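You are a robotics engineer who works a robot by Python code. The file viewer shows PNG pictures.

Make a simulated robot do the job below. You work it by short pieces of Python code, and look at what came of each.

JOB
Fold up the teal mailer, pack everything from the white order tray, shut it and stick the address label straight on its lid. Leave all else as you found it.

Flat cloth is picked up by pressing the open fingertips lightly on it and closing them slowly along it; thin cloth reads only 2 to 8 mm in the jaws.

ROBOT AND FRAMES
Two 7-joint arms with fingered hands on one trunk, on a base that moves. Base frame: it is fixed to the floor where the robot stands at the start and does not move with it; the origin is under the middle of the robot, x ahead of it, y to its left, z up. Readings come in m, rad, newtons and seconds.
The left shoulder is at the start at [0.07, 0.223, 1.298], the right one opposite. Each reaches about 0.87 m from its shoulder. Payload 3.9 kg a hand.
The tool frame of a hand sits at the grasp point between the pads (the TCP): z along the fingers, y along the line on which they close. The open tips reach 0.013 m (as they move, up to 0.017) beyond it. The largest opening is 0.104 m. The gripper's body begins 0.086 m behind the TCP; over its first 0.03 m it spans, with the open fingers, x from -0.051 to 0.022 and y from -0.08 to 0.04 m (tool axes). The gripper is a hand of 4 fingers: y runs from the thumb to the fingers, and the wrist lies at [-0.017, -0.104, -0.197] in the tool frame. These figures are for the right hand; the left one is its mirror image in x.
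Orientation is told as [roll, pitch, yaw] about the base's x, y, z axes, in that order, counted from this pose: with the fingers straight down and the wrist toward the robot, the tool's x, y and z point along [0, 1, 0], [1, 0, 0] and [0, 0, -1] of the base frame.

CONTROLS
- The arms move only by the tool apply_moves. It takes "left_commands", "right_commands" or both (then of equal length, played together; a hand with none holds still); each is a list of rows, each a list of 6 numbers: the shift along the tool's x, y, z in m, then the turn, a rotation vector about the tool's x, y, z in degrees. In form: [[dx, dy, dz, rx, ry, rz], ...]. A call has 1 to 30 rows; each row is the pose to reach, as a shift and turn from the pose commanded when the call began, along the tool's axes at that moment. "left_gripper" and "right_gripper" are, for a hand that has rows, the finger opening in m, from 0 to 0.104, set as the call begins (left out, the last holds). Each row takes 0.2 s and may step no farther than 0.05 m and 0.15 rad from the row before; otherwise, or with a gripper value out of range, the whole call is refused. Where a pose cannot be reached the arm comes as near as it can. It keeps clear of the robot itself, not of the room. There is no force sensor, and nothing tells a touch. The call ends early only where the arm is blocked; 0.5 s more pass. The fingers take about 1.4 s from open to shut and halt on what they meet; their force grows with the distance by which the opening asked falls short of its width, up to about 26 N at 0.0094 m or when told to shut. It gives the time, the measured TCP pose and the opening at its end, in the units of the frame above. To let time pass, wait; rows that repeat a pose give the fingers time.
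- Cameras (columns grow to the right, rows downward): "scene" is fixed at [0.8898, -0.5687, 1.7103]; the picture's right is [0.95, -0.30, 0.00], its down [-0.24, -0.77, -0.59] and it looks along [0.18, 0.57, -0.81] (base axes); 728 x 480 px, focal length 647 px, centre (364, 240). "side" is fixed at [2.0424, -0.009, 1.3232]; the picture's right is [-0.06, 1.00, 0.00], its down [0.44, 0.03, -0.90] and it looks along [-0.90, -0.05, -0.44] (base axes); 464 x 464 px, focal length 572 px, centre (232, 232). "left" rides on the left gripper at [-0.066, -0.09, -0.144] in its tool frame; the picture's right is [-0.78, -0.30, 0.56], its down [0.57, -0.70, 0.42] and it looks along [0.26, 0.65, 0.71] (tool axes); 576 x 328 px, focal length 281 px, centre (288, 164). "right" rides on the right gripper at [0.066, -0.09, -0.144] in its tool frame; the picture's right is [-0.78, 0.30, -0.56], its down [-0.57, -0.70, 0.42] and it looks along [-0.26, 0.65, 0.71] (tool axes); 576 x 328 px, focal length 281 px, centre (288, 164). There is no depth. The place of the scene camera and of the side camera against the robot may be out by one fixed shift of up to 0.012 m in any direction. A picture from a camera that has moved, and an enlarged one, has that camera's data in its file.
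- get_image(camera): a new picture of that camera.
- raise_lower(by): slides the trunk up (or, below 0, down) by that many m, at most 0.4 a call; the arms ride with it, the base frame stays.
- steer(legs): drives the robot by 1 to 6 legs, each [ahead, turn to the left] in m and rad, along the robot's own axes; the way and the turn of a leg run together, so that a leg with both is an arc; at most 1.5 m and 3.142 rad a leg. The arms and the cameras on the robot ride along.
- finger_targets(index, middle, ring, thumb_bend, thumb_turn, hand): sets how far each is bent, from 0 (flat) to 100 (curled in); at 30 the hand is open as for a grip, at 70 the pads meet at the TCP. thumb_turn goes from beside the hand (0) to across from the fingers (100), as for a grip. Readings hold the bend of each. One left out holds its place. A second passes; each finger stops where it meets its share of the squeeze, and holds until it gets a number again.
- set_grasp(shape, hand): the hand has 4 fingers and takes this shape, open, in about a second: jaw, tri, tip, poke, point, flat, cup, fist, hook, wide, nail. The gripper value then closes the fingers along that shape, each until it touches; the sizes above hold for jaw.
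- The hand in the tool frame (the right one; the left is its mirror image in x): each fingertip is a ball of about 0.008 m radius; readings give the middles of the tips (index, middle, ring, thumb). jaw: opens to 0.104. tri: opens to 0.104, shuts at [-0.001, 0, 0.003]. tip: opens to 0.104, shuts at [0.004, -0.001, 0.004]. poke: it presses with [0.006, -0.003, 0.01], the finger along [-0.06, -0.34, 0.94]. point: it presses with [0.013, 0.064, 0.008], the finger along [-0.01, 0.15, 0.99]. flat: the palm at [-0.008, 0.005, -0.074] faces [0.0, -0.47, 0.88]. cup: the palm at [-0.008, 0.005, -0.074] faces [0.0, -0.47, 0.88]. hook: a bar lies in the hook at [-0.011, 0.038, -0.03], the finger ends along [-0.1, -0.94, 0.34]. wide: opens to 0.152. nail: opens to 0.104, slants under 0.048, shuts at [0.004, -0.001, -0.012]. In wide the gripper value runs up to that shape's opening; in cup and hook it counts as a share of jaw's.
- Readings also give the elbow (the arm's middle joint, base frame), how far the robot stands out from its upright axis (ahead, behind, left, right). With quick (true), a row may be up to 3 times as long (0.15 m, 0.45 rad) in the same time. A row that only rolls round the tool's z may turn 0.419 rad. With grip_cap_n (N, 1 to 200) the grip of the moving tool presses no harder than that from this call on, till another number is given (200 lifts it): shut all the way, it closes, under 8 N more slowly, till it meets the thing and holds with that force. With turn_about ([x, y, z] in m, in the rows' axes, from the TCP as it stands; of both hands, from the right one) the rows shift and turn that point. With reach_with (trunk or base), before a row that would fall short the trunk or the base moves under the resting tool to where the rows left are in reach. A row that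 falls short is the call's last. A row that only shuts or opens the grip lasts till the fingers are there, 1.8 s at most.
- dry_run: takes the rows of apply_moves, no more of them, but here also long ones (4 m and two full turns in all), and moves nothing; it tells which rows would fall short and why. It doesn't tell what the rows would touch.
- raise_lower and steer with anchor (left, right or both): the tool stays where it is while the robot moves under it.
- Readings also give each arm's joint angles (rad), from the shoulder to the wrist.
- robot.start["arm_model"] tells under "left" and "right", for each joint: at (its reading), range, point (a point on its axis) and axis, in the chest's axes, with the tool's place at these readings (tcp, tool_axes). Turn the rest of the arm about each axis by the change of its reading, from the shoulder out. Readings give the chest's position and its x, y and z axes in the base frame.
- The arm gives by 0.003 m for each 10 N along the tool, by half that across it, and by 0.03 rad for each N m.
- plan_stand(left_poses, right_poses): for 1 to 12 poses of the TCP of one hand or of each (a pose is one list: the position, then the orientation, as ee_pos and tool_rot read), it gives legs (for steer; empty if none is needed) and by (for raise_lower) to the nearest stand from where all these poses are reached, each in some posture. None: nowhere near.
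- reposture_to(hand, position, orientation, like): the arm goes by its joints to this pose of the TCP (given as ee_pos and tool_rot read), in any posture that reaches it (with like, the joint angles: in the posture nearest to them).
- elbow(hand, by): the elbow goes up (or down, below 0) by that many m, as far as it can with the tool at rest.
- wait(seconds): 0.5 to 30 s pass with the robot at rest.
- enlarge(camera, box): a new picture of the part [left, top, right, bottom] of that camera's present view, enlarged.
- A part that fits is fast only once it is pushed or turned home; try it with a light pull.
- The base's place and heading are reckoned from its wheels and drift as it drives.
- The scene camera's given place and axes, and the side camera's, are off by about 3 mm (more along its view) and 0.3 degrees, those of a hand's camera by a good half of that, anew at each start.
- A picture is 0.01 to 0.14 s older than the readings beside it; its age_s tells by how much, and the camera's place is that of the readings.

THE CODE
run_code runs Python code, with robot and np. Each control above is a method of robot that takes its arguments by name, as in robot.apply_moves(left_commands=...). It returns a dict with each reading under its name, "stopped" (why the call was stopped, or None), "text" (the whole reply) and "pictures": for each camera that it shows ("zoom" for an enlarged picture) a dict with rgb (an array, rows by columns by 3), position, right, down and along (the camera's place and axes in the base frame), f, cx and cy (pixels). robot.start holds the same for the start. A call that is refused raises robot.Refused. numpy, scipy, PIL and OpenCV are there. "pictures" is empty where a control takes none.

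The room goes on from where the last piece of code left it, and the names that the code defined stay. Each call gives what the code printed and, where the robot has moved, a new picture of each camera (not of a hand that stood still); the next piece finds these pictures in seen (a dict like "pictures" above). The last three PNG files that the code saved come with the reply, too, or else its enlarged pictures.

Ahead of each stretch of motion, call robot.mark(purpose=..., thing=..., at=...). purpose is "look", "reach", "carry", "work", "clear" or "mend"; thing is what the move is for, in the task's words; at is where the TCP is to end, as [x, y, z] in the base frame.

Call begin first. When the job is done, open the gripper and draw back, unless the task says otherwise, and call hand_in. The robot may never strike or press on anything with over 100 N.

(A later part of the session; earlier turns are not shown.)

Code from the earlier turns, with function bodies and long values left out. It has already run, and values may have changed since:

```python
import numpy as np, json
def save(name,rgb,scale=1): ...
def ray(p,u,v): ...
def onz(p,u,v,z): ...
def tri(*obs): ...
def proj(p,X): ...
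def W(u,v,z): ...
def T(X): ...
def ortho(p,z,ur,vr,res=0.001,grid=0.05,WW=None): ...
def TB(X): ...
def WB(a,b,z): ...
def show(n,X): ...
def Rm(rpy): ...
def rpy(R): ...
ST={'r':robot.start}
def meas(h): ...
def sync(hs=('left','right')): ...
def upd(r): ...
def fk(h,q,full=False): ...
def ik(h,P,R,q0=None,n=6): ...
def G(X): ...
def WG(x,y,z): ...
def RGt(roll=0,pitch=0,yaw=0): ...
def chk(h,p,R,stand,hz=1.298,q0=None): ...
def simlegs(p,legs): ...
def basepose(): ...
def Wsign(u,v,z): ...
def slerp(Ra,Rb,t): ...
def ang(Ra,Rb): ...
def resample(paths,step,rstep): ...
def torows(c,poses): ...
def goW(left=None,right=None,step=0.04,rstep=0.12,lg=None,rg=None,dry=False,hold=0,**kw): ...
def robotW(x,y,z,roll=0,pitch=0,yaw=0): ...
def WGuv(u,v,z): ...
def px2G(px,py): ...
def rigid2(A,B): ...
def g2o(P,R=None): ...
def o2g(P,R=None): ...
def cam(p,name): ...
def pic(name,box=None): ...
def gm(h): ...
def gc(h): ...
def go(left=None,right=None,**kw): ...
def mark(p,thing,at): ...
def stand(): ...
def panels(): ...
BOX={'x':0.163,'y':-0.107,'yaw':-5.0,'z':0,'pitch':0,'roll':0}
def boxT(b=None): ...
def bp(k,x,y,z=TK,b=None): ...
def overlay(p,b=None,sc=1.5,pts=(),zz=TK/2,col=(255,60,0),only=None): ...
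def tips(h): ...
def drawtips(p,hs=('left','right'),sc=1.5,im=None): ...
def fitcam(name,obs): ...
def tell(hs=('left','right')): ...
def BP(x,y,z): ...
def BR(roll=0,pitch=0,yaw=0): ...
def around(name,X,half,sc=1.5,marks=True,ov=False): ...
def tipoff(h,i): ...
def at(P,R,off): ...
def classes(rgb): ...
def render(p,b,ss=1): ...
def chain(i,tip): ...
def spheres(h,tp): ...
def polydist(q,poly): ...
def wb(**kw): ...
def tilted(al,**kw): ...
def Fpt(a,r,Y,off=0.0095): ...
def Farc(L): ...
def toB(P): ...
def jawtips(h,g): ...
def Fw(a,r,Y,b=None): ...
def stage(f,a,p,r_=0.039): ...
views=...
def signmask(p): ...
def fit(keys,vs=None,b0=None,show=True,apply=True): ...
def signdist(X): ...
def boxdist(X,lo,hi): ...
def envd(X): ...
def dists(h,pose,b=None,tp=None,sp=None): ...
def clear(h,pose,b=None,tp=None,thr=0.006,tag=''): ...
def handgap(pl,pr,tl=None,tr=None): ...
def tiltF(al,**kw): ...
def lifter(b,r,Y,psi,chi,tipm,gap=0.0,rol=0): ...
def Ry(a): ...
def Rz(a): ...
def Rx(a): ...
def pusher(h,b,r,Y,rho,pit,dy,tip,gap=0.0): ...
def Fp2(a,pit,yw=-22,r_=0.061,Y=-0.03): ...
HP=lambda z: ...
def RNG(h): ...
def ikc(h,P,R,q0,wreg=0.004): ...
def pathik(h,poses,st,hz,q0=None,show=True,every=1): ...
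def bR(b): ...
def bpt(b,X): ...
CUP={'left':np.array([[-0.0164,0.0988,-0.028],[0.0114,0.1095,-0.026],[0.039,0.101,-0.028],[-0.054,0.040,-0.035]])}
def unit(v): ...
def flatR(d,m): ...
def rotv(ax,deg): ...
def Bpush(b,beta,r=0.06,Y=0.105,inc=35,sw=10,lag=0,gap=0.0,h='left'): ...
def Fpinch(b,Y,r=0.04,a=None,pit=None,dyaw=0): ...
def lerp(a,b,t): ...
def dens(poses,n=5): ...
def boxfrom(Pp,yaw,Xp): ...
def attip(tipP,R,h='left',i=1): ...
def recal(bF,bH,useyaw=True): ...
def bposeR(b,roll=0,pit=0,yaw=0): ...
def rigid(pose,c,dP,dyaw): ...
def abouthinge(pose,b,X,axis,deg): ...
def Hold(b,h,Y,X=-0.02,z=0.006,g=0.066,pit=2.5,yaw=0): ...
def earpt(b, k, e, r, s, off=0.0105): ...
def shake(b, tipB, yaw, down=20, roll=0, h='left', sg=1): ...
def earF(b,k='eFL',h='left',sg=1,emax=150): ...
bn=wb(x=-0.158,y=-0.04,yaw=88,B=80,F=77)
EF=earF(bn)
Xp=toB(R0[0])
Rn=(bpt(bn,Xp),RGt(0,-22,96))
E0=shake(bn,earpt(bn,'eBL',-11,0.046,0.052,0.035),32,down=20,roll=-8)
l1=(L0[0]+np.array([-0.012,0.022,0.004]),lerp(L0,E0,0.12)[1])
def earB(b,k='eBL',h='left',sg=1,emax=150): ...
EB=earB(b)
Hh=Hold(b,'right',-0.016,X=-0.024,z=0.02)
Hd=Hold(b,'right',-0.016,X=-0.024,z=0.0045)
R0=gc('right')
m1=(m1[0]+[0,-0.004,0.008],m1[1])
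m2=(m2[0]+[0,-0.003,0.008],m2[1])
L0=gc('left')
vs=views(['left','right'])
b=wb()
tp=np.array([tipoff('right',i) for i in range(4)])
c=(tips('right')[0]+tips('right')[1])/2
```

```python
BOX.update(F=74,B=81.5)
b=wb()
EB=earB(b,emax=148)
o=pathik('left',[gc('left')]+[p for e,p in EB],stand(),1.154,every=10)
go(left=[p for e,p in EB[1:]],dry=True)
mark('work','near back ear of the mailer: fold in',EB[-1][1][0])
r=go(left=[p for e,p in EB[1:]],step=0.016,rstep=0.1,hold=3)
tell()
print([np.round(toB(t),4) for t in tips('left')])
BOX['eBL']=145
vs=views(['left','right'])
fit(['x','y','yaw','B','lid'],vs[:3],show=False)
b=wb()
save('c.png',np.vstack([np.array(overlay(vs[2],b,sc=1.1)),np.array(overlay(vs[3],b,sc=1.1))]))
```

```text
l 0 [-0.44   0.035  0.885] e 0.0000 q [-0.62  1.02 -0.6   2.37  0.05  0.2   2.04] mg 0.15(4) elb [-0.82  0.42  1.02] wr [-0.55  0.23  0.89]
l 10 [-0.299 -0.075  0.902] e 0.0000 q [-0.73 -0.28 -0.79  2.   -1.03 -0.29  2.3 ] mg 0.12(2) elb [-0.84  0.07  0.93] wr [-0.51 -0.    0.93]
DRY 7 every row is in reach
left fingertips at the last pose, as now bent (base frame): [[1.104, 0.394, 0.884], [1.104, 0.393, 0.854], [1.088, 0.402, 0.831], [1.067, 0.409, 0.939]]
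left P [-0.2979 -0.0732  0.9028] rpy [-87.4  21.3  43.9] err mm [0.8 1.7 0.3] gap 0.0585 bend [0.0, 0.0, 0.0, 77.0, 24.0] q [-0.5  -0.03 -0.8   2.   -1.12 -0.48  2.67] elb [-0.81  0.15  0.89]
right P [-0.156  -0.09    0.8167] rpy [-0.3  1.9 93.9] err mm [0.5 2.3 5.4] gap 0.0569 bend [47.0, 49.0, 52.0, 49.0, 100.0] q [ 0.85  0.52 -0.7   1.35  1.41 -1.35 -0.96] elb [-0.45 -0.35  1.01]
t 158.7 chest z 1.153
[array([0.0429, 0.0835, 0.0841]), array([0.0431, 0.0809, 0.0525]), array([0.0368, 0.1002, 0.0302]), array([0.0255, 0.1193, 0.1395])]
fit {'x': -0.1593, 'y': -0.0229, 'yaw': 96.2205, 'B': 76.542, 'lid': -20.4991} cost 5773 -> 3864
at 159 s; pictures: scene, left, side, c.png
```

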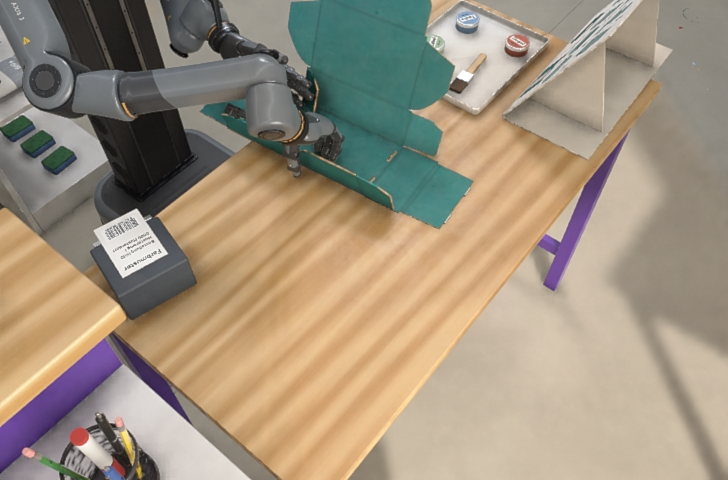

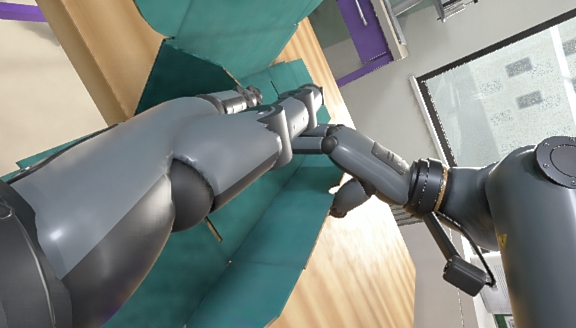

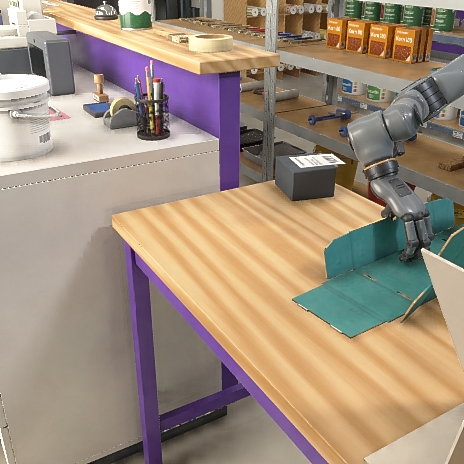

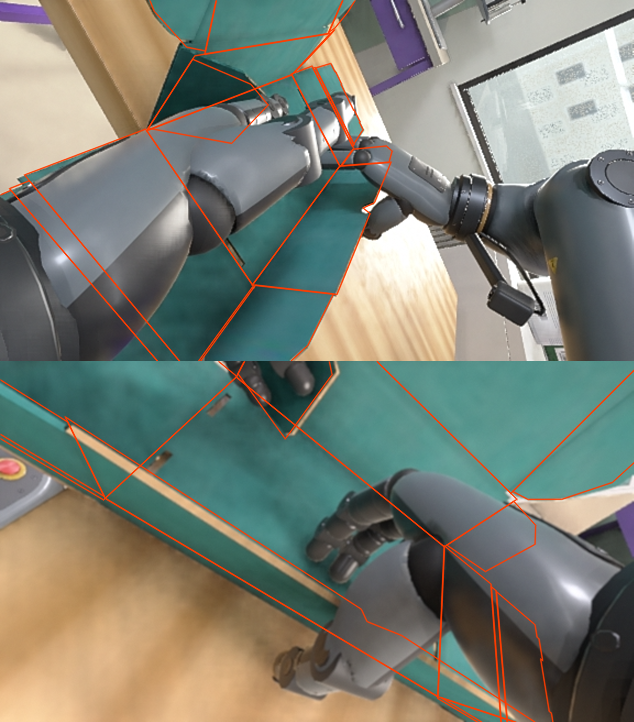

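```python
BOX.update(B=80,lid=-7,eBL=78)
b=wb()
EF=earF(b,emax=148)
ret=[shake(b,earpt(b,'eBL',115,0.046,0.052,0.012),0,20,-6),shake(b,earpt(b,'eBL',75,0.046,0.056,0.016),0,20,-3),
     shake(b,[-0.03,0.195,0.05],-6,21,3),shake(b,[-0.075,0.212,0.048],-12,22,7),shake(b,[-0.104,0.198,0.046],-15,22,8),shake(b,[-0.106,0.178,0.045],-16,22,8)]
for l in dens([gc('left')]+ret,2)[4:]: clear('left',l,b,tp=CUP['left'],thr=0.006,tag='L')
path=ret+[p for e,p in EF[1:]]
o=pathik('left',[gc('left')]+path,stand(),1.154,every=3)
go(left=path,dry=True)
print([handgap(p,gm('right'),CUP['left'],None) for p in [path[3],path[4],path[5],path[-1]]])
```

```text
L left 
L left 
L left 
L left 
L left 
L left 
L left 
L left 
L left eFL/mid2:4 eFL/mid3:4
l 0 [-0.299 -0.075  0.902] e 0.0000 q [-0.49 -0.02 -0.81  2.01 -1.13 -0.5   2.69] mg 0.31(7) elb [-0.81  0.15  0.89] wr [-0.51 -0.    0.93]
l 3 [-0.409 -0.163  0.888] e 0.0000 q [-0.6   0.05 -1.13  1.98 -1.41 -0.71  2.73] mg 0.27(7) elb [-0.85  0.16  0.91] wr [-0.61 -0.08  0.94]
l 6 [-0.369 -0.247  0.879] e 0.0000 q [-0.35 -0.26 -1.19  1.57 -1.44 -1.04  2.81] mg 0.14(2) elb [-0.77  0.08  0.89] wr [-0.57 -0.19  0.95]
l 9 [-0.38  -0.18   0.888] e 0.0000 q [-0.34  0.07 -1.15  1.98 -1.08 -0.87  2.5 ] mg 0.47(2) elb [-0.78  0.18  0.88] wr [-0.57 -0.08  0.96]
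l 12 [-0.337 -0.154  0.893] e 0.0000 q [-0.26  0.09 -1.04  2.03 -0.87 -0.85  2.36] mg 0.48(4) elb [-0.75  0.19  0.87] wr [-0.52 -0.05  0.96]
l 14 [-0.312 -0.161  0.889] e 0.0000 q [-0.16  0.1  -0.99  2.   -0.71 -0.82  2.28] mg 0.50(2) elb [-0.72  0.19  0.87] wr [-0.49 -0.04  0.96]
DRY 12 left hand would fall short: row 6, 7 (row 6: the arm would meet the robot's body; short by 0.038 m and 0.07 rad; another posture of the arm reaches the last pose; with reach_with the robot looks for a place from which the rows are in reach)
left fingertips at the last pose, as now bent (base frame): [[1.027, 0.325, 0.886], [1.038, 0.331, 0.856], [1.025, 0.347, 0.834], [0.986, 0.34, 0.938]]
[(0.149, 'thT', 'cam'), (0.13, 'thT', 'cam'), (0.11, 'thT', 'cam'), (0.053, 'idxT', 'palm')]
at 159 s; pictures: scene, side
```

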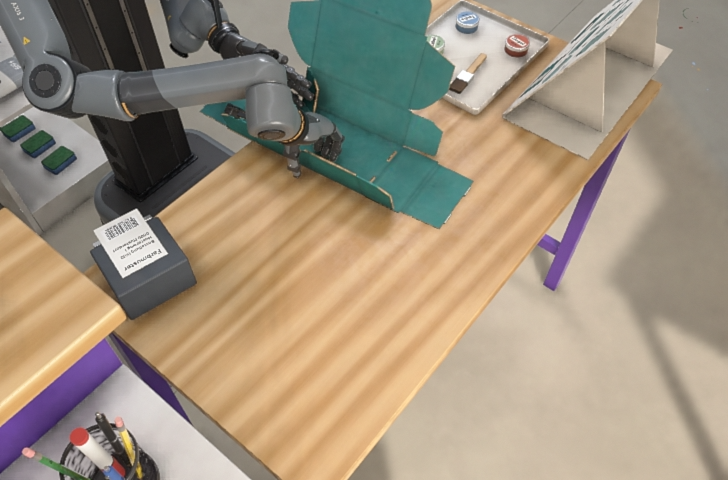

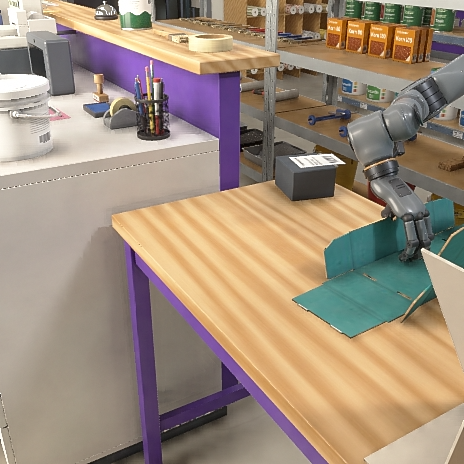

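```python
def earF(b,k='eFL',h='left',sg=1,emax=150):
    seq=[(0,8,0.022),(15,8,0.016),(30,8,0.0135),(50,8,0.0115),(70,8,0.0105),(90,8,0.0105),(110,8,0.0105),(130,8,0.0105),(emax,8,0.0105)]
    return [(e,shake(b,earpt(b,k,e,0.046,0.048,off),yw,down=22,roll=16,h=h,sg=sg)) for e,yw,off in seq]
EF=earF(b,emax=148)
ret=[shake(b,earpt(b,'eBL',115,0.046,0.052,0.012),2,20,-6),shake(b,earpt(b,'eBL',75,0.046,0.056,0.016),6,20,0),
     shake(b,[-0.03,0.195,0.05],10,21,8),shake(b,[-0.075,0.208,0.047],10,22,14),shake(b,[-0.108,0.198,0.044],9,22,16),shake(b,[-0.112,0.172,0.043],8,22,16)]
for l in dens([gc('left')]+ret,2)[4:]: clear('left',l,b,tp=CUP['left'],thr=0.006,tag='L')
for e,p in EF:
    b3=dict(b); b3['eFL']=e; clear('left',p,b3,tp=CUP['left'],thr=0.006,tag='eF%d'%e)
path=ret+[p for e,p in EF[1:]]
go(left=path,dry=True,step=0.02)
print([handgap(p,gm('right'),CUP['left'],None) for p in [path[5],path[-1]]])
```

```text
L left 
L left 
L left 
L left 
L left 
L left 
L left 
L left eFL/mid2:4 eFL/mid3:4
L left eFL/mid2:-0 eFL/mid3:5
eF0 left eFL/mid1:4 eFL/mid2:-6 eFL/mid3:0
eF15 left eFL/mid2:-4 eFL/mid3:-3
eF30 left eFL/mid2:-2 eFL/mid3:-2 eFL/midT:3
eF50 left eFL/idxT:5 eFL/mid2:1 eFL/mid3:1 eFL/midT:1
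eF70 left eFL/idxT:4 eFL/mid2:6 eFL/mid3:3 eFL/midT:-0
eF90 left eFL/idxT:3 eFL/mid3:5 eFL/midT:-0
eF110 left eFL/idxT:2 eFL/midT:-0
eF130 left eFL/idxT:2 eFL/midT:0
eF148 left eFL/idxT:2 eFL/midT:0
DRY 22 every row is in reach
left fingertips at the last pose, as now bent (base frame): [[1.022, 0.324, 0.884], [1.036, 0.331, 0.856], [1.027, 0.35, 0.834], [0.977, 0.34, 0.932]]
[(0.115, 'idxT', 'cam'), (0.057, 'idxT', 'palm')]
at 159 s; pictures: scene, side
```

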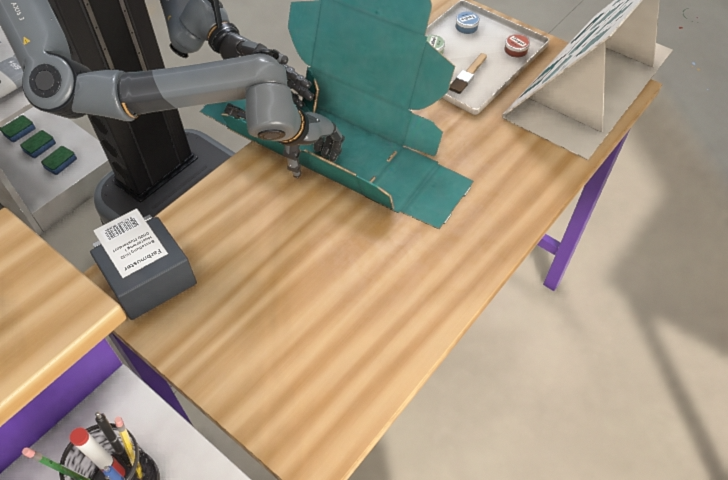

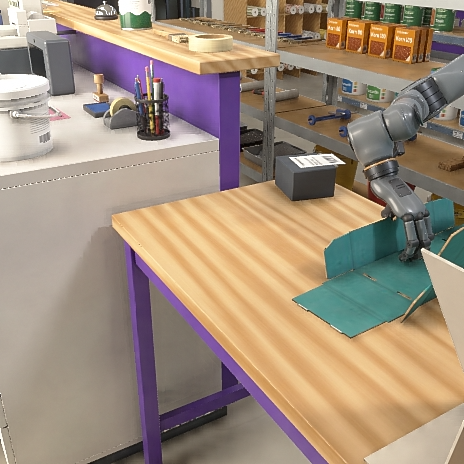

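```python
mark('work','near front ear of the mailer: fold in',EF[-1][1][0])
r=go(left=ret,step=0.03,rstep=0.12)
r=go(left=[p for e,p in EF[1:]],step=0.017,rstep=0.1,hold=2)
print([np.round(toB(t),4) for t in tips('left')])
pe=pic('right'); 
out=[shake(b,earpt(b,'eFL',112,0.046,0.050,0.012),8,22,16),shake(b,earpt(b,'eFL',72,0.046,0.054,0.018),8,22,25),shake(b,[-0.03,0.20,0.06],8,22,40)]
mark('clear','near ears of the mailer',out[-1][0])
r=go(left=out,step=0.025,rstep=0.12)
tell()
BOX.update(eFL=75,eBL=75)
vs=views(['left','right'])
fit(['x','y','yaw','F','B','lid','eFL','eBL'],vs[:3],show=False)
b=wb()
b3=dict(b); b3['eFL']=145
save('c.png',np.vstack([np.array(overlay(vs[2],b,sc=1.3)),np.array(overlay(pe,b3,sc=1.3))]))
```

```text
[array([-0.0637,  0.0875,  0.0823]), array([-0.0521,  0.084 ,  0.0546]), array([-0.0413,  0.1031,  0.0339]), array([-0.0854,  0.1303,  0.1327])]
left P [-0.43   -0.1414  0.8632] rpy [-50.1   4.5  21.3] err mm [19.8 -5.7  6.7] gap 0.0573 bend [0.0, 0.0, 0.0, 77.0, 24.0] q [-0.18  0.36 -1.24  2.26 -0.71 -1.13  1.96] elb [-0.74  0.26  0.87]
right P [-0.1547 -0.0901  0.8167] rpy [-0.6  1.8 94. ] err mm [1.8 2.2 5.4] gap 0.065 bend [45.0, 45.0, 45.0, 45.0, 99.0] q [ 0.85  0.52 -0.7   1.35  1.41 -1.35 -0.96] elb [-0.45 -0.35  1.01]
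t 165.7 chest z 1.1528
fit {'x': -0.1588, 'y': -0.023, 'yaw': 95.928, 'F': 70.3899, 'B': 71.6432, 'lid': -6.8723, 'eFL': 82.2115, 'eBL': 83.6124} cost 4590 -> 2722
at 166 s; pictures: scene, right, left, side, c.png
```

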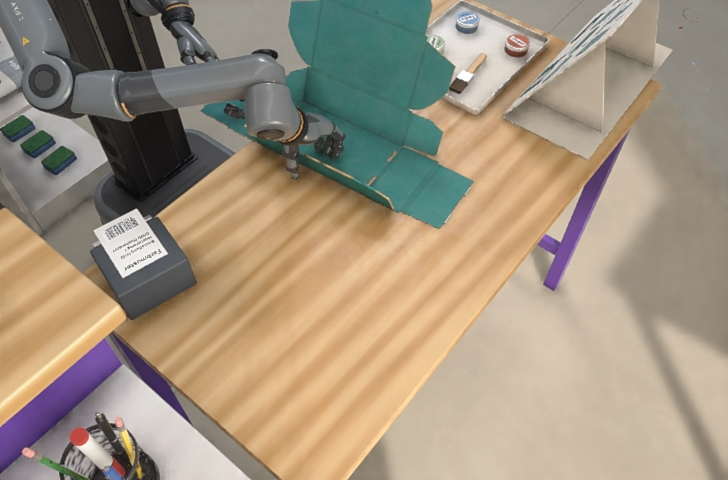

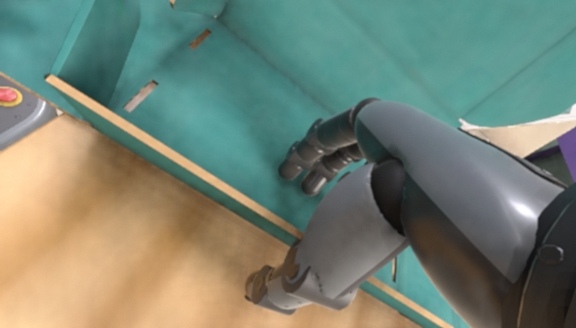

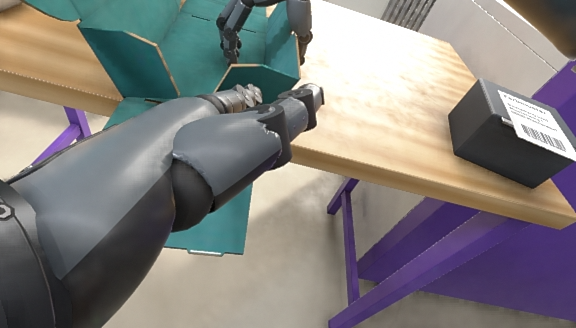

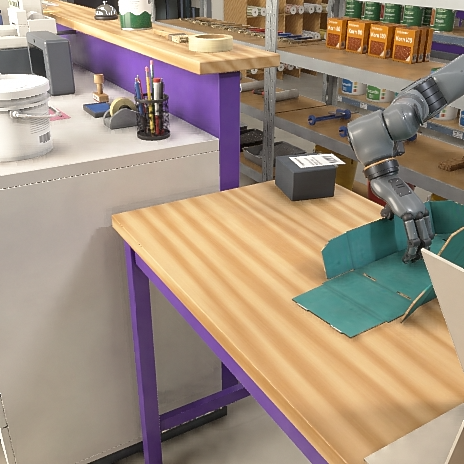

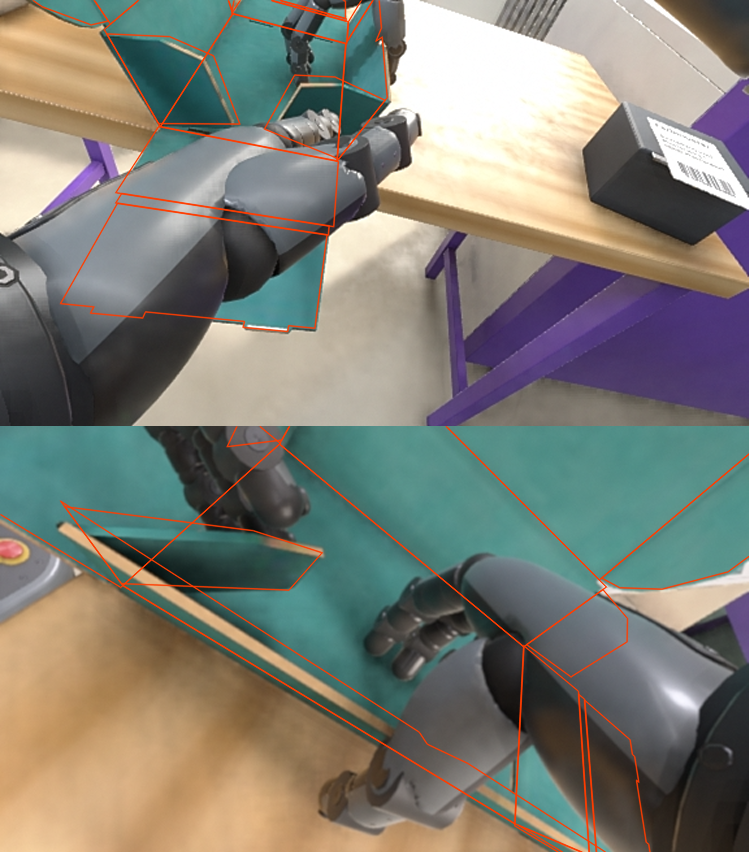

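```python
print(ST['r']['stopped'], ST['r']['text'][:300])
sync(['left'])
BOX.update(eFL=76,eBL=76,F=70,B=71.5)
b=wb()
def side2d(phi,psi):
    a=np.radians; O=np.array([0.1218,0.0015]); d=lambda t:np.array([np.cos(a(t)),np.sin(a(t))]); no=lambda t:np.array([np.sin(a(t)),-np.cos(a(t))])
    T1=O+0.076*d(phi); T2=T1+0.0087*d(phi+psi/2)
    return O,T1,T2,d,no
def jawpose(b,h,g,pit,ball,which,sg=1,X=0.0):
    # which: 1 middle finger, 3 thumb; ball=(|Y|,z); X = thumb's X
    R=bposeR(b,0,pit,-90*sg); tp=jawtips(h,g); off=tp[which].copy(); off[0]=0
    return (bpt(b,[X,sg*ball[0],ball[1]])-R@off,R)
def rollpose(b,h,phi,psi,g,rt=None,dd=None,pit=None,sg=1,X=0.0):
    O,T1,T2,d,no=side2d(phi,psi); L=jawtips(h,g)[1][1]-jawtips(h,g)[3][1]
    if rt is None:
        f=T2+dd*d(phi+psi)+0.010*no(phi+psi); return jawpose(b,h,g,pit,f,1,sg,X),dd,pit
    t=O+rt*d(phi)+0.010*no(phi)
    f0=T2+0.010*no(phi+psi); v=f0-t; u=d(phi+psi); B_=v@u; dd=-B_+np.sqrt(max(B_*B_-(v@v-L*L),0)); f=f0+dd*u
    pit=-np.degrees(np.arctan2(f[1]-t[1],t[0]-f[0]))
    return jawpose(b,h,g,pit,t,3,sg,X),dd,pit
def sideb(b,phi,psi,s='L'):
    bb=dict(b); bb['o'+s]=phi; bb['s'+s]=psi/2; bb['i'+s]=psi/2
    e=max(b['eF'+s],min(90,phi+3)) ; bb['eF'+s]=e; bb['eB'+s]=e
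    return bb
XS=-0.004
G0=0.058
A=[(8,4),(20,14),(36,28),(48,44)]
PA=[rollpose(b,'left',ph,ps,G0,dd=0.042,pit=-88,X=XS)[0] for ph,ps in A]
Bq=[(58,60,G0,0.055),(68,62,G0,0.055),(79,65,G0,0.055),(89,70,G0,0.055),(90,85,G0,0.052),(90,100,G0,0.047),(90,118,0.048,0.045),(90,136,0.038,0.042),(90,154,0.026,0.038),(90,170,0.015,0.035)]
PB=[]
for ph,ps,g,rt in Bq:
    p,dd,pit=rollpose(b,'left',ph,ps,g,rt=rt,X=XS); PB.append(p)
    print(ph,ps,g,'dd %.3f pit %.0f'%(dd,pit),np.round(toB(p[0]),3),handgap(p,gm('right'),jawtips('left',g),None),end=' ')
    clear('left',p,sideb(b,ph,ps),tp=jawtips('left',g),thr=0.005,tag='')
for (ph,ps),p in zip(A,PA): clear('left',p,sideb(b,ph,ps),tp=jawtips('left',G0),thr=0.005,tag='A%d'%ph)
U0=jawpose(b,'left',G0,-88,(0.248,-0.032),1,X=XS)
Us=jawpose(b,'left',G0,-85,(0.235,-0.032),1,X=0.115)
Ut=jawpose(b,'left',0.1,-70,(0.225,0.10),1,X=0.125)
o=pathik('left',[gc('left'),Ut,Us,U0]+PA+PB,stand(),1.153,every=1)
go(left=[Ut,Us,U0],dry=True)
go(left=[Ut,Us,U0]+PA+PB,dry=True,step=0.08,rstep=0.3)
```

```text
None time: 165.7
left_ee_pos: [0.8715, 0.4501, 0.8632]
left_tool_rot: [-0.875, 0.079, -0.553]
left_finger_gap: 0.0573
left_shape: cup
left_bend: [0.0, 0.0, 0.0, 77.0, 24.0]
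left_fingertips: [[-0.0173, 0.0965, -0.0257], [0.0113, 0.1093, -0.0229], [0.0393, 0.0996, -0.0285], [-0.0543, 0.0394, -0.0356]]
left
58 60 0.058 dd 0.042 pit -84 [-0.004  0.157  0.08 ] (0.118, 'idxT', 'palm')  left oL/thT:0 iL/idxT:-1 iL/midT:-1 iL/ringT:2
68 62 0.058 dd 0.043 pit -72 [-0.004  0.142  0.085] (0.097, 'idxT', 'palm')  left oL/thT:1 iL/idxT:-1 iL/midT:-1 iL/ringT:2
79 65 0.058 dd 0.043 pit -59 [-0.004  0.125  0.087] (0.073, 'idxT', 'palm')  left oL/thT:1 iL/idxT:-1 iL/midT:-1 iL/ringT:2
89 70 0.058 dd 0.044 pit -46 [-0.004  0.108  0.085] (0.051, 'idxT', 'idx1')  left oL/thT:1 iL/idxT:-1 iL/midT:-1 iL/ringT:2
90 85 0.058 dd 0.045 pit -37 [-0.004  0.103  0.077] (0.042, 'idxT', 'idx1')  left oL/thT:0 iL/idxT:-1 iL/midT:-1 iL/ringT:2
90 100 0.058 dd 0.047 pit -29 [-0.004  0.1    0.068] (0.036, 'idxT', 'idx1')  left oL/thT:0 iL/idxT:-1 iL/midT:-1 iL/ringT:2
90 118 0.048 dd 0.043 pit -22 [-0.004  0.102  0.061] (0.037, 'idx2', 'idx1')  left oL/thT:1 iL/idxT:-1 iL/midT:-1 iL/ringT:2
90 136 0.038 dd 0.039 pit -17 [-0.004  0.106  0.054] (0.042, 'idx2', 'idx1')  left oL/thT:1 iL/idxT:-0 iL/midT:-0 iL/ringT:2
90 154 0.026 dd 0.028 pit -26 [-0.004  0.113  0.051] (0.057, 'idx2', 'idx1')  left eFL/thT:5 oL/thT:1 iL/idx3:4 iL/idxT:-1 iL/midT:-1 iL/ring3:4 iL/ringT:-1
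90 170 0.015 dd 0.038 pit -10 [-0.004  0.116  0.042] (0.053, 'mid1', 'idx1')  left eFL/thT:4 oL/th3:4 oL/thT:1 iL/idx3:1 iL/idxT:-3 iL/mid3:3 iL/midT:-3 iL/ring3:2 iL/ringT:-3
A8 left iL/idx1:3 iL/idx2:-5 iL/idx3:-5 iL/idxT:1 iL/mid1:3 iL/mid2:-9 iL/mid3:-9 iL/midT:1 iL/ring1:2 iL/ring2:-7 iL/ring3:-7 iL/ringT:1
A20 left iL/idx2:1 iL/idx3:1 iL/idxT:1 iL/mid2:-4 iL/mid3:-4 iL/midT:0 iL/ring2:1 iL/ring3:1 iL/ringT:3
A36 left iL/idxT:1 iL/mid2:5 iL/mid3:3 iL/midT:1 iL/ringT:4
A48 left iL/idxT:1 iL/midT:0 iL/ringT:4
l 0 [-0.43  -0.141  0.863] e 0.0000 q [-0.21  0.33 -1.24  2.26 -0.73 -1.12  1.93] mg 0.26(4) elb [-0.75  0.25  0.87] wr [-0.58 -0.03  0.98]
l 1 [-0.419  0.076  0.848] e 0.0000 q [-0.1   0.83 -1.29  1.95 -1.78 -1.55  2.04] mg 0.46(6) elb [-0.71  0.38  0.94] wr [-0.64  0.07  0.82]
l 2 [-0.412  0.066  0.732] e 0.0000 q [-0.01  0.49 -1.28  1.2  -1.97 -1.8   2.42] mg 0.21(6) elb [-0.69  0.3   0.88] wr [-0.62  0.06  0.65]
l 3 [-0.41  -0.053  0.732] e 0.0000 q [ 0.05  0.11 -1.28  0.87 -2.07 -1.84  2.36] mg 0.17(6) elb [-0.67  0.19  0.86] wr [-0.61 -0.06  0.63]
l 4 [-0.411 -0.053  0.777] e 0.0000 q [ 0.03  0.22 -1.28  1.14 -2.09 -1.76  2.22] mg 0.25(6) elb [-0.68  0.22  0.87] wr [-0.61 -0.06  0.68]
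l 5 [-0.404 -0.052  0.811] e 0.0000 q [ 0.02  0.28 -1.27  1.31 -2.09 -1.69  2.13] mg 0.32(6) elb [-0.68  0.24  0.87] wr [-0.6  -0.06  0.71]
l 6 [-0.379 -0.05   0.85 ] e 0.0000 q [ 0.05  0.33 -1.23  1.46 -2.06 -1.6   2.06] mg 0.41(6) elb [-0.67  0.26  0.87] wr [-0.58 -0.05  0.75]
l 7 [-0.347 -0.046  0.873] e 0.0000 q [ 0.09  0.35 -1.18  1.51 -2.02 -1.53  2.04] mg 0.48(6) elb [-0.65  0.26  0.87] wr [-0.55 -0.05  0.78]
l 8 [-0.315 -0.043  0.881] e 0.0000 q [ 0.11  0.36 -1.14  1.56 -1.93 -1.43  2.  ] mg 0.58(6) elb [-0.64  0.26  0.88] wr [-0.52 -0.05  0.8 ]
l 9 [-0.3   -0.042  0.886] e 0.0000 q [ 0.07  0.36 -1.1   1.7  -1.76 -1.29  1.86] mg 0.72(6) elb [-0.66  0.26  0.87] wr [-0.52 -0.05  0.85]
l 10 [-0.282 -0.04   0.888] e 0.0000 q [ 0.03  0.32 -1.04  1.82 -1.51 -1.18  1.63] mg 0.69(4) elb [-0.67  0.25  0.87] wr [-0.51 -0.05  0.9 ]
l 11 [-0.266 -0.038  0.886] e 0.0000 q [ 0.03  0.24 -0.99  1.91 -1.21 -1.16  1.35] mg 0.61(4) elb [-0.67  0.23  0.87] wr [-0.48 -0.04  0.95]
l 12 [-0.261 -0.038  0.878] e 0.0000 q [ 0.04  0.18 -0.95  1.94 -1.01 -1.22  1.18] mg 0.57(4) elb [-0.66  0.22  0.87] wr [-0.46 -0.04  0.97]
l 13 [-0.258 -0.037  0.869] e 0.0000 q [ 0.06  0.13 -0.92  1.95 -0.86 -1.28  1.07] mg 0.53(2) elb [-0.65  0.2   0.86] wr [-0.45 -0.04  0.99]
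l 14 [-0.26  -0.038  0.862] e 0.0000 q [ 0.08  0.09 -0.88  1.96 -0.74 -1.36  0.98] mg 0.49(2) elb [-0.65  0.19  0.87] wr [-0.43 -0.04  1.  ]
l 15 [-0.264 -0.038  0.855] e 0.0000 q [ 0.1   0.07 -0.87  1.96 -0.67 -1.42  0.94] mg 0.47(2) elb [-0.64  0.18  0.87] wr [-0.42 -0.04  1.01]
l 16 [-0.271 -0.039  0.852] e 0.0000 q [ 0.05  0.15 -0.94  1.96 -0.83 -1.31  1.09] mg 0.55(4) elb [-0.66  0.21  0.86] wr [-0.45 -0.04  0.98]
l 17 [-0.274 -0.039  0.843] e 0.0000 q [ 0.12  0.04 -0.84  1.96 -0.55 -1.51  0.89] mg 0.44(2) elb [-0.64  0.18  0.87] wr [-0.41 -0.04  1.02]
DRY 19 left hand would fall short: row 2, 3, 4, 5, 6, 7, 8, 9, 10, 11, 12, 13, 14, 15, 16, 17, 18, 19 (row 2: the arm would meet the robot's body; short by 0.007 m and 0.052 rad; another posture of the arm reaches the last pose; with reach_with the robot looks for a place from which the rows are in reach)
left fingertips at the last pose, as now bent (base frame): [[0.927, 0.492, 0.829], [0.95, 0.509, 0.841], [0.967, 0.532, 0.832], [0.892, 0.475, 0.773]]
DRY 16 left hand would fall short: row 1, 2, 3, 4, 5, 6, 7 (row 1: the arm would meet the robot's body; short by 0.014 m and 0.105 rad; another posture of the arm reaches the last pose; with reach_with the robot looks for a place from which the rows are in reach)
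left fingertips at the last pose, as now bent (base frame): [[1.098, 0.308, 0.883], [1.127, 0.318, 0.882], [1.141, 0.345, 0.886], [1.032, 0.325, 0.883]]
at 166 s; pictures: scene, side
```

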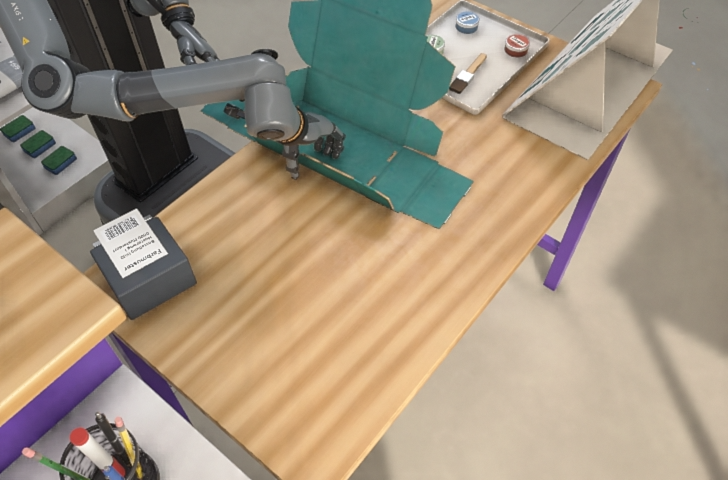

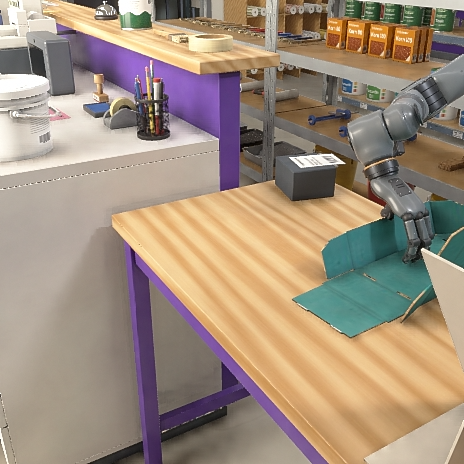

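```python
L0=gc('left')
print(np.round(toB(L0[0]),3),[np.round(toB(t),3) for t in tips('left')])
for X1,pit1,yw in [(0.0,-45,-15),(0.02,-50,-25)]:
    R1=bposeR(b,-15,pit1,-90+yw)
    U1=(bpt(b,[X1,0.225,0.095]),R1)
    U2=(bpt(b,[0.125,0.235,0.06]),bposeR(b,0,-70,-90+yw))
    Us=(bpt(b,[0.125,0.245,-0.072]),bposeR(b,0,-85,-90+yw/2))
    go(left=[U1,U2,Us,U0],dry=True)
    go(left=[U1,U2,Us,U0]+PA+PB,dry=True,step=0.06,rstep=0.2)
```

```text
[-0.09   0.282  0.062] [array([-0.055,  0.189,  0.084]), array([-0.037,  0.183,  0.06 ]), array([-0.018,  0.2  ,  0.042]), array([-0.085,  0.237,  0.123])]
DRY 20 every row is in reach
left fingertips at the last pose, as now bent (base frame): [[0.927, 0.492, 0.829], [0.95, 0.509, 0.841], [0.967, 0.532, 0.832], [0.892, 0.475, 0.773]]
DRY 24 every row is in reach
left fingertips at the last pose, as now bent (base frame): [[1.098, 0.308, 0.883], [1.127, 0.318, 0.882], [1.141, 0.345, 0.886], [1.032, 0.325, 0.883]]
DRY 20 every row is in reach
left fingertips at the last pose, as now bent (base frame): [[0.927, 0.492, 0.829], [0.95, 0.509, 0.841], [0.967, 0.532, 0.832], [0.892, 0.475, 0.773]]
DRY 24 every row is in reach
left fingertips at the last pose, as now bent (base frame): [[1.098, 0.308, 0.883], [1.127, 0.318, 0.882], [1.141, 0.345, 0.886], [1.032, 0.325, 0.883]]
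at 166 s; pictures: scene, side
```

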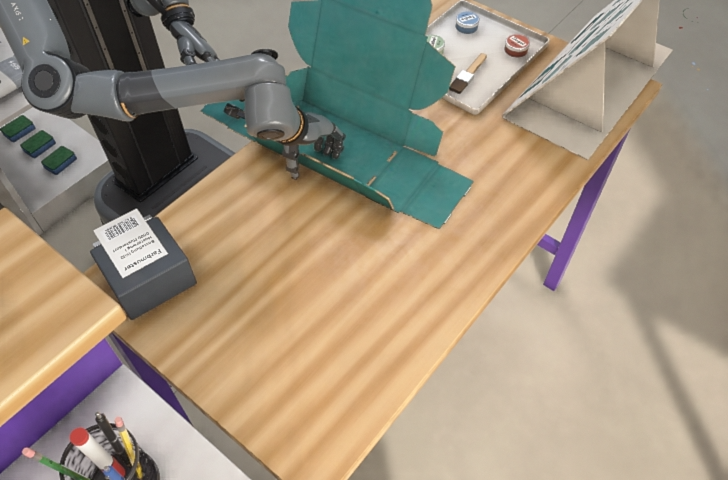

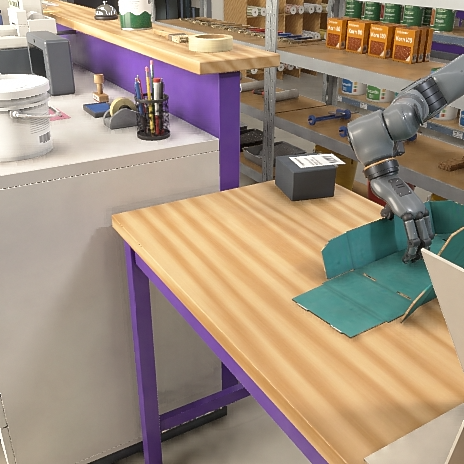

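```python
yw=-15
U1=(bpt(b,[0.0,0.228,0.09]),bposeR(b,-15,-45,-90+yw))
U2=(bpt(b,[0.115,0.24,0.06]),bposeR(b,0,-70,-90+yw))
U3=(bpt(b,[0.132,0.245,-0.005]),bposeR(b,0,-80,-90+yw*0.7))
Us=(bpt(b,[0.112,0.247,-0.078]),bposeR(b,0,-86,-90+yw/2))
U0=jawpose(b,'left',G0,-88,(0.248,-0.034),1,X=XS)
clear('left',gc('left'),b,tp=jawtips('left',0.104),thr=0.015,tag='now')
for i,l in enumerate(dens([gc('left'),U1,U2,U3,Us,U0],3)): 
    d=clear('left',l,b,tp=jawtips('left',G0 if i>2 else 0.09),thr=0.012,tag='L%d'%i)
```

```text
now left 
L0 left 
L1 left 
L2 left 
L3 left 
L4 left 
L5 left 
L6 left 
L7 left 
L8 left 
L9 left 
L10 left 
L11 left 
L12 left 
L13 left 
L14 left iL/mid1:5 iL/mid2:6
L15 left iL/mid1:6 iL/mid2:6 iL/ring1:11 iL/ring2:11
at 166 s; pictures: none, as the robot has not moved
```

```python
mark('reach','near side wall of the mailer, from below',U0[0])
r=upd(robot.set_grasp(shape='jaw',hand='left'))
r=go(left=[U1,U2,U3,Us,U0],lg=G0,step=0.04,rstep=0.14)
print(ST['r']['stopped']); tell()
print(np.round([tipoff('left',i) for i in range(4)],4))
mark('work','near side wall of the mailer: fold up',PB[0][0])
r=go(left=PA+PB[:1],step=0.02)
tell()
print([np.round(toB(t),4) for t in tips('left')])
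BOX.update(sideb(b,58,60))
vs=views(['left','right'])
fit(['x','y','yaw','oL','sL','iL'],vs,show=False)
b=wb()
save('c.png',np.vstack([np.array(overlay(vs[2],b,sc=1.2)),np.array(overlay(vs[3],b,sc=1.2))]))
save('a.png',np.array(overlay(vs[0],b,sc=1.2)))
```

```text
None
left P [-0.4096 -0.0535  0.7311] rpy [ -5.3 -88.   11.2] err mm [ 0.7 -0.4  0.9] gap 0.0581 bend [48.0, 48.0, 48.0, 48.0, 100.0] q [ 0.02  0.1  -1.21  0.86 -2.13 -1.81  2.4 ] elb [-0.68  0.19  0.87]
right P [-0.1547 -0.0902  0.8165] rpy [-0.6  1.8 94. ] err mm [1.9 2.1 5.2] gap 0.0649 bend [45.0, 45.0, 45.0, 45.0, 99.0] q [ 0.85  0.52 -0.7   1.35  1.41 -1.35 -0.96] elb [-0.45 -0.35  1.01]
t 170.9 chest z 1.1533
[[-0.0101  0.0369  0.0035]
 [ 0.0108  0.0373  0.0042]
 [ 0.0333  0.0364  0.    ]
 [ 0.0006 -0.0368  0.0036]]
left P [-0.3138 -0.0429  0.8809] rpy [ -1.9 -83.5   7.5] err mm [ 1.   0.3 -0.4] gap 0.0582 bend [47.0, 48.0, 48.0, 48.0, 100.0] q [ 0.09  0.35 -1.11  1.55 -1.96 -1.4   2.03] elb [-0.65  0.26  0.87]
right P [-0.1547 -0.0902  0.8164] rpy [-0.6  1.8 94. ] err mm [1.9 2.1 5.1] gap 0.0653 bend [44.0, 45.0, 45.0, 45.0, 100.0] q [ 0.85  0.52 -0.7   1.35  1.41 -1.35 -0.96] elb [-0.44 -0.35  1.01]
t 173.6 chest z 1.1532
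[array([-0.0138,  0.1486,  0.1162]), array([0.007 , 0.1478, 0.1164]), array([0.0296, 0.1519, 0.1159]), array([-0.0034,  0.1568,  0.0429])]
fit {'x': -0.1557, 'y': -0.0231, 'yaw': 95.9958, 'oL': 79.1309, 'sL': -30.8243, 'iL': 44.295} cost 10218 -> 5937
at 174 s; pictures: scene, left, side, c.png, a.png
```

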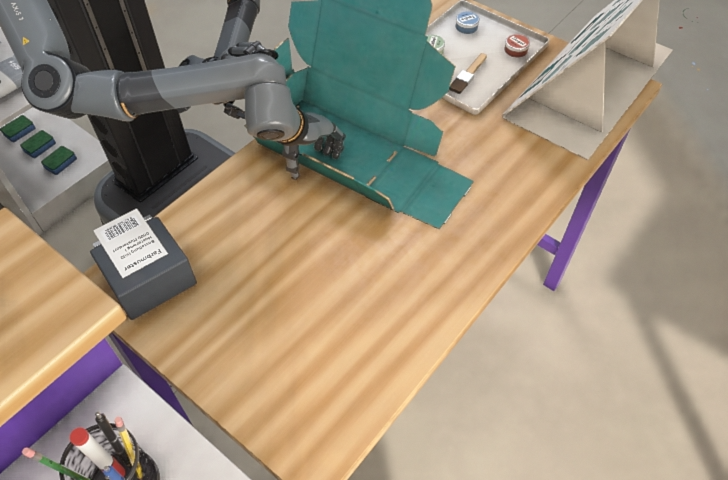

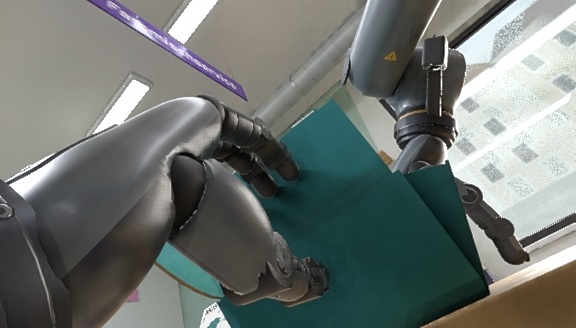

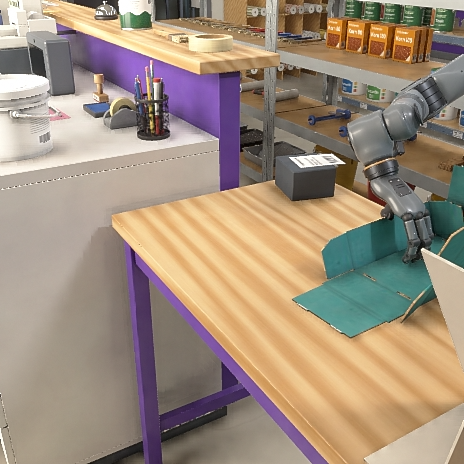

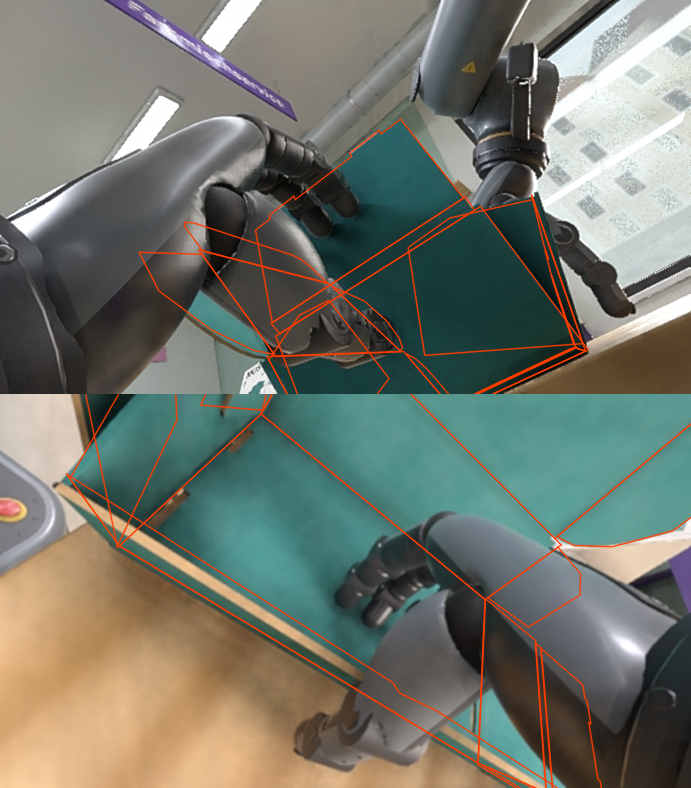

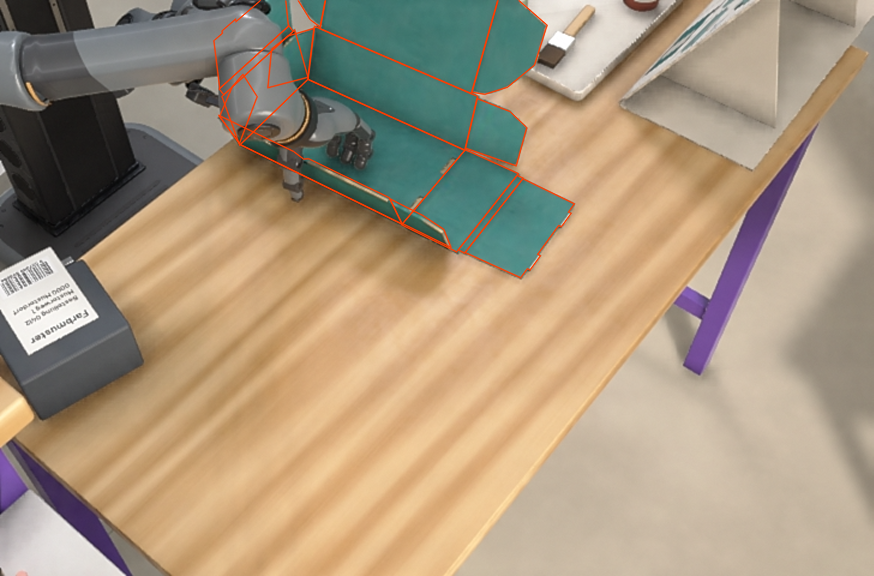

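```python
BOX.update(x=-0.1575,y=-0.023,yaw=95.95)
b=wb()
def rollpose2(b,h,phi,psi,g,dd,sg=1,X=0.0,tgap=0.001):
    O,T1,T2,d,no=side2d(phi,psi); L=jawtips(h,g)[1][1]-jawtips(h,g)[3][1]
    f=T2+dd*d(phi+psi)+0.010*no(phi+psi)
    ph=min(phi,90); t0=O+(0.010+tgap)*no(ph); v=t0-f; u=d(ph); B_=v@u; disc=B_*B_-(v@v-L*L)
    rt=-B_-np.sqrt(max(disc,0)); t=t0+rt*u
    pit=-np.degrees(np.arctan2(f[1]-t[1],t[0]-f[0]))
    return jawpose(b,h,g,pit,f,1,sg,X),rt,pit
G1=0.07
C=[(80,13,0.046),(85,15,0.053),(92,22,0.053),(94,38,0.053),(94,54,0.053),(93,70,0.053),(92,85,0.053)]
PC=[]
for ph,ps,dd in C:
    p,rt,pit=rollpose2(b,'left',ph,ps,G1,dd,X=XS); PC.append(p)
    print(ph,ps,'rt %.3f pit %.0f'%(rt,pit),np.round(toB(p[0]),3),handgap(p,gm('right'),jawtips('left',G1),None),end=' ')
    clear('left',p,sideb(b,ph,ps),tp=jawtips('left',G1),thr=0.0,tag='')
mark('work','near inner side wall of the mailer: roll over',PC[-1][0])
r=go(left=PC[:5],lg=G1,step=0.012,rstep=0.09)
tell()
print([np.round(toB(t),4) for t in tips('left')])
BOX.update(sideb(b,94,54))
vs=views(['left','right'])
b=wb()
save('c.png',np.vstack([np.array(overlay(vs[2],b,sc=1.2)),np.array(overlay(vs[3],b,sc=1.2))]))
```

```text
80 13 rt 0.046 pit -92 [-0.004  0.146  0.088] (0.11, 'thT', 'idx1')  left 
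85 15 rt 0.054 pit -84 [-0.004  0.137  0.097] (0.101, 'idxT', 'palm')  left 
92 22 rt 0.055 pit -71 [-0.004  0.123  0.099] (0.079, 'idxT', 'palm')  left 
94 38 rt 0.058 pit -56 [-0.004  0.112  0.098] (0.059, 'idxT', 'palm')  left 
94 54 rt 0.058 pit -46 [-0.004  0.105  0.093] (0.045, 'idxT', 'palm')  left 
93 70 rt 0.055 pit -38 [-0.004  0.101  0.086] (0.037, 'idxT', 'palm')  left 
92 85 rt 0.048 pit -33 [-0.004  0.099  0.076] (0.031, 'idxT', 'idx1')  left 
left P [-0.2618 -0.0377  0.8947] rpy [ -0.3 -45.3   6.2] err mm [0.1 0.2 0.3] gap 0.0711 bend [43.0, 43.0, 43.0, 43.0, 99.0] q [ 0.01  0.21 -0.95  1.92 -1.2  -1.13  1.31] elb [-0.67  0.22  0.86]
right P [-0.1547 -0.09    0.8168] rpy [-0.6  1.8 94. ] err mm [1.9 2.2 5.5] gap 0.0638 bend [45.0, 45.0, 45.0, 46.0, 99.0] q [ 0.85  0.52 -0.7   1.35  1.41 -1.35 -0.96] elb [-0.44 -0.35  1.01]
t 176.3 chest z 1.1527
[array([-0.014 ,  0.072 ,  0.1215]), array([0.0072, 0.0723, 0.1213]), array([0.0295, 0.075 , 0.1244]), array([-0.0041,  0.134 ,  0.0605])]
at 176 s; pictures: scene, left, side, c.png
```

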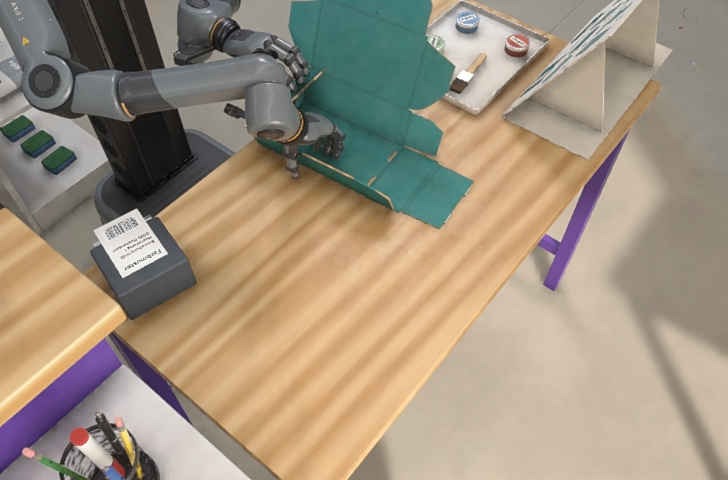

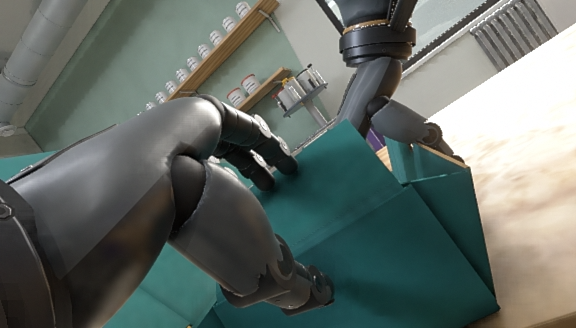

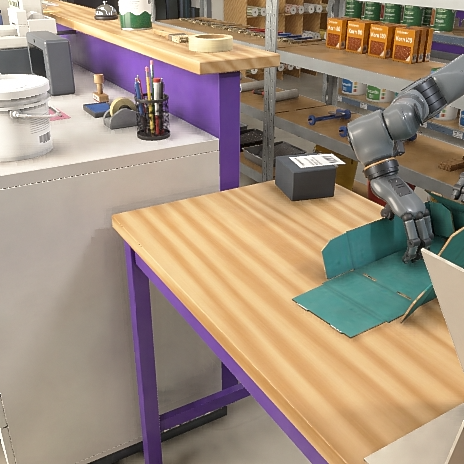

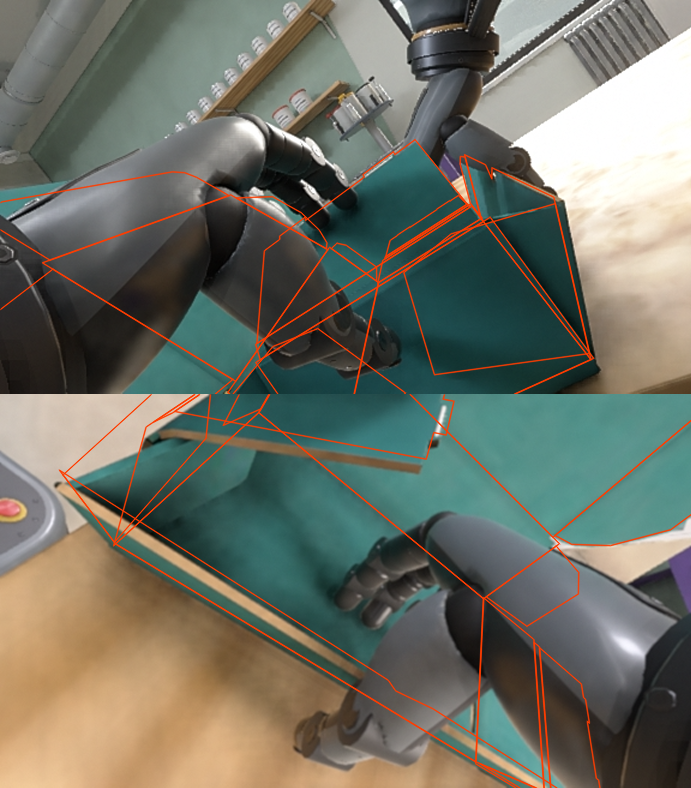

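```python
p1=pic('right',[0,0,300,170]); p2=pic('left',[300,90,520,330-2])
b3=wb(eFL=112,eBL=112,F=68)
i1=np.array(overlay(p1,b3,sc=1.5,only=['eFL','eBL','iL','sL','F'])); i2=np.array(overlay(p2,b3,sc=1.5,only=['eFL','oL','iL','sL','F']))
save('a.png',i1); save('b.png',i2)
```

```text
at 176 s; pictures: a.png, b.png
```

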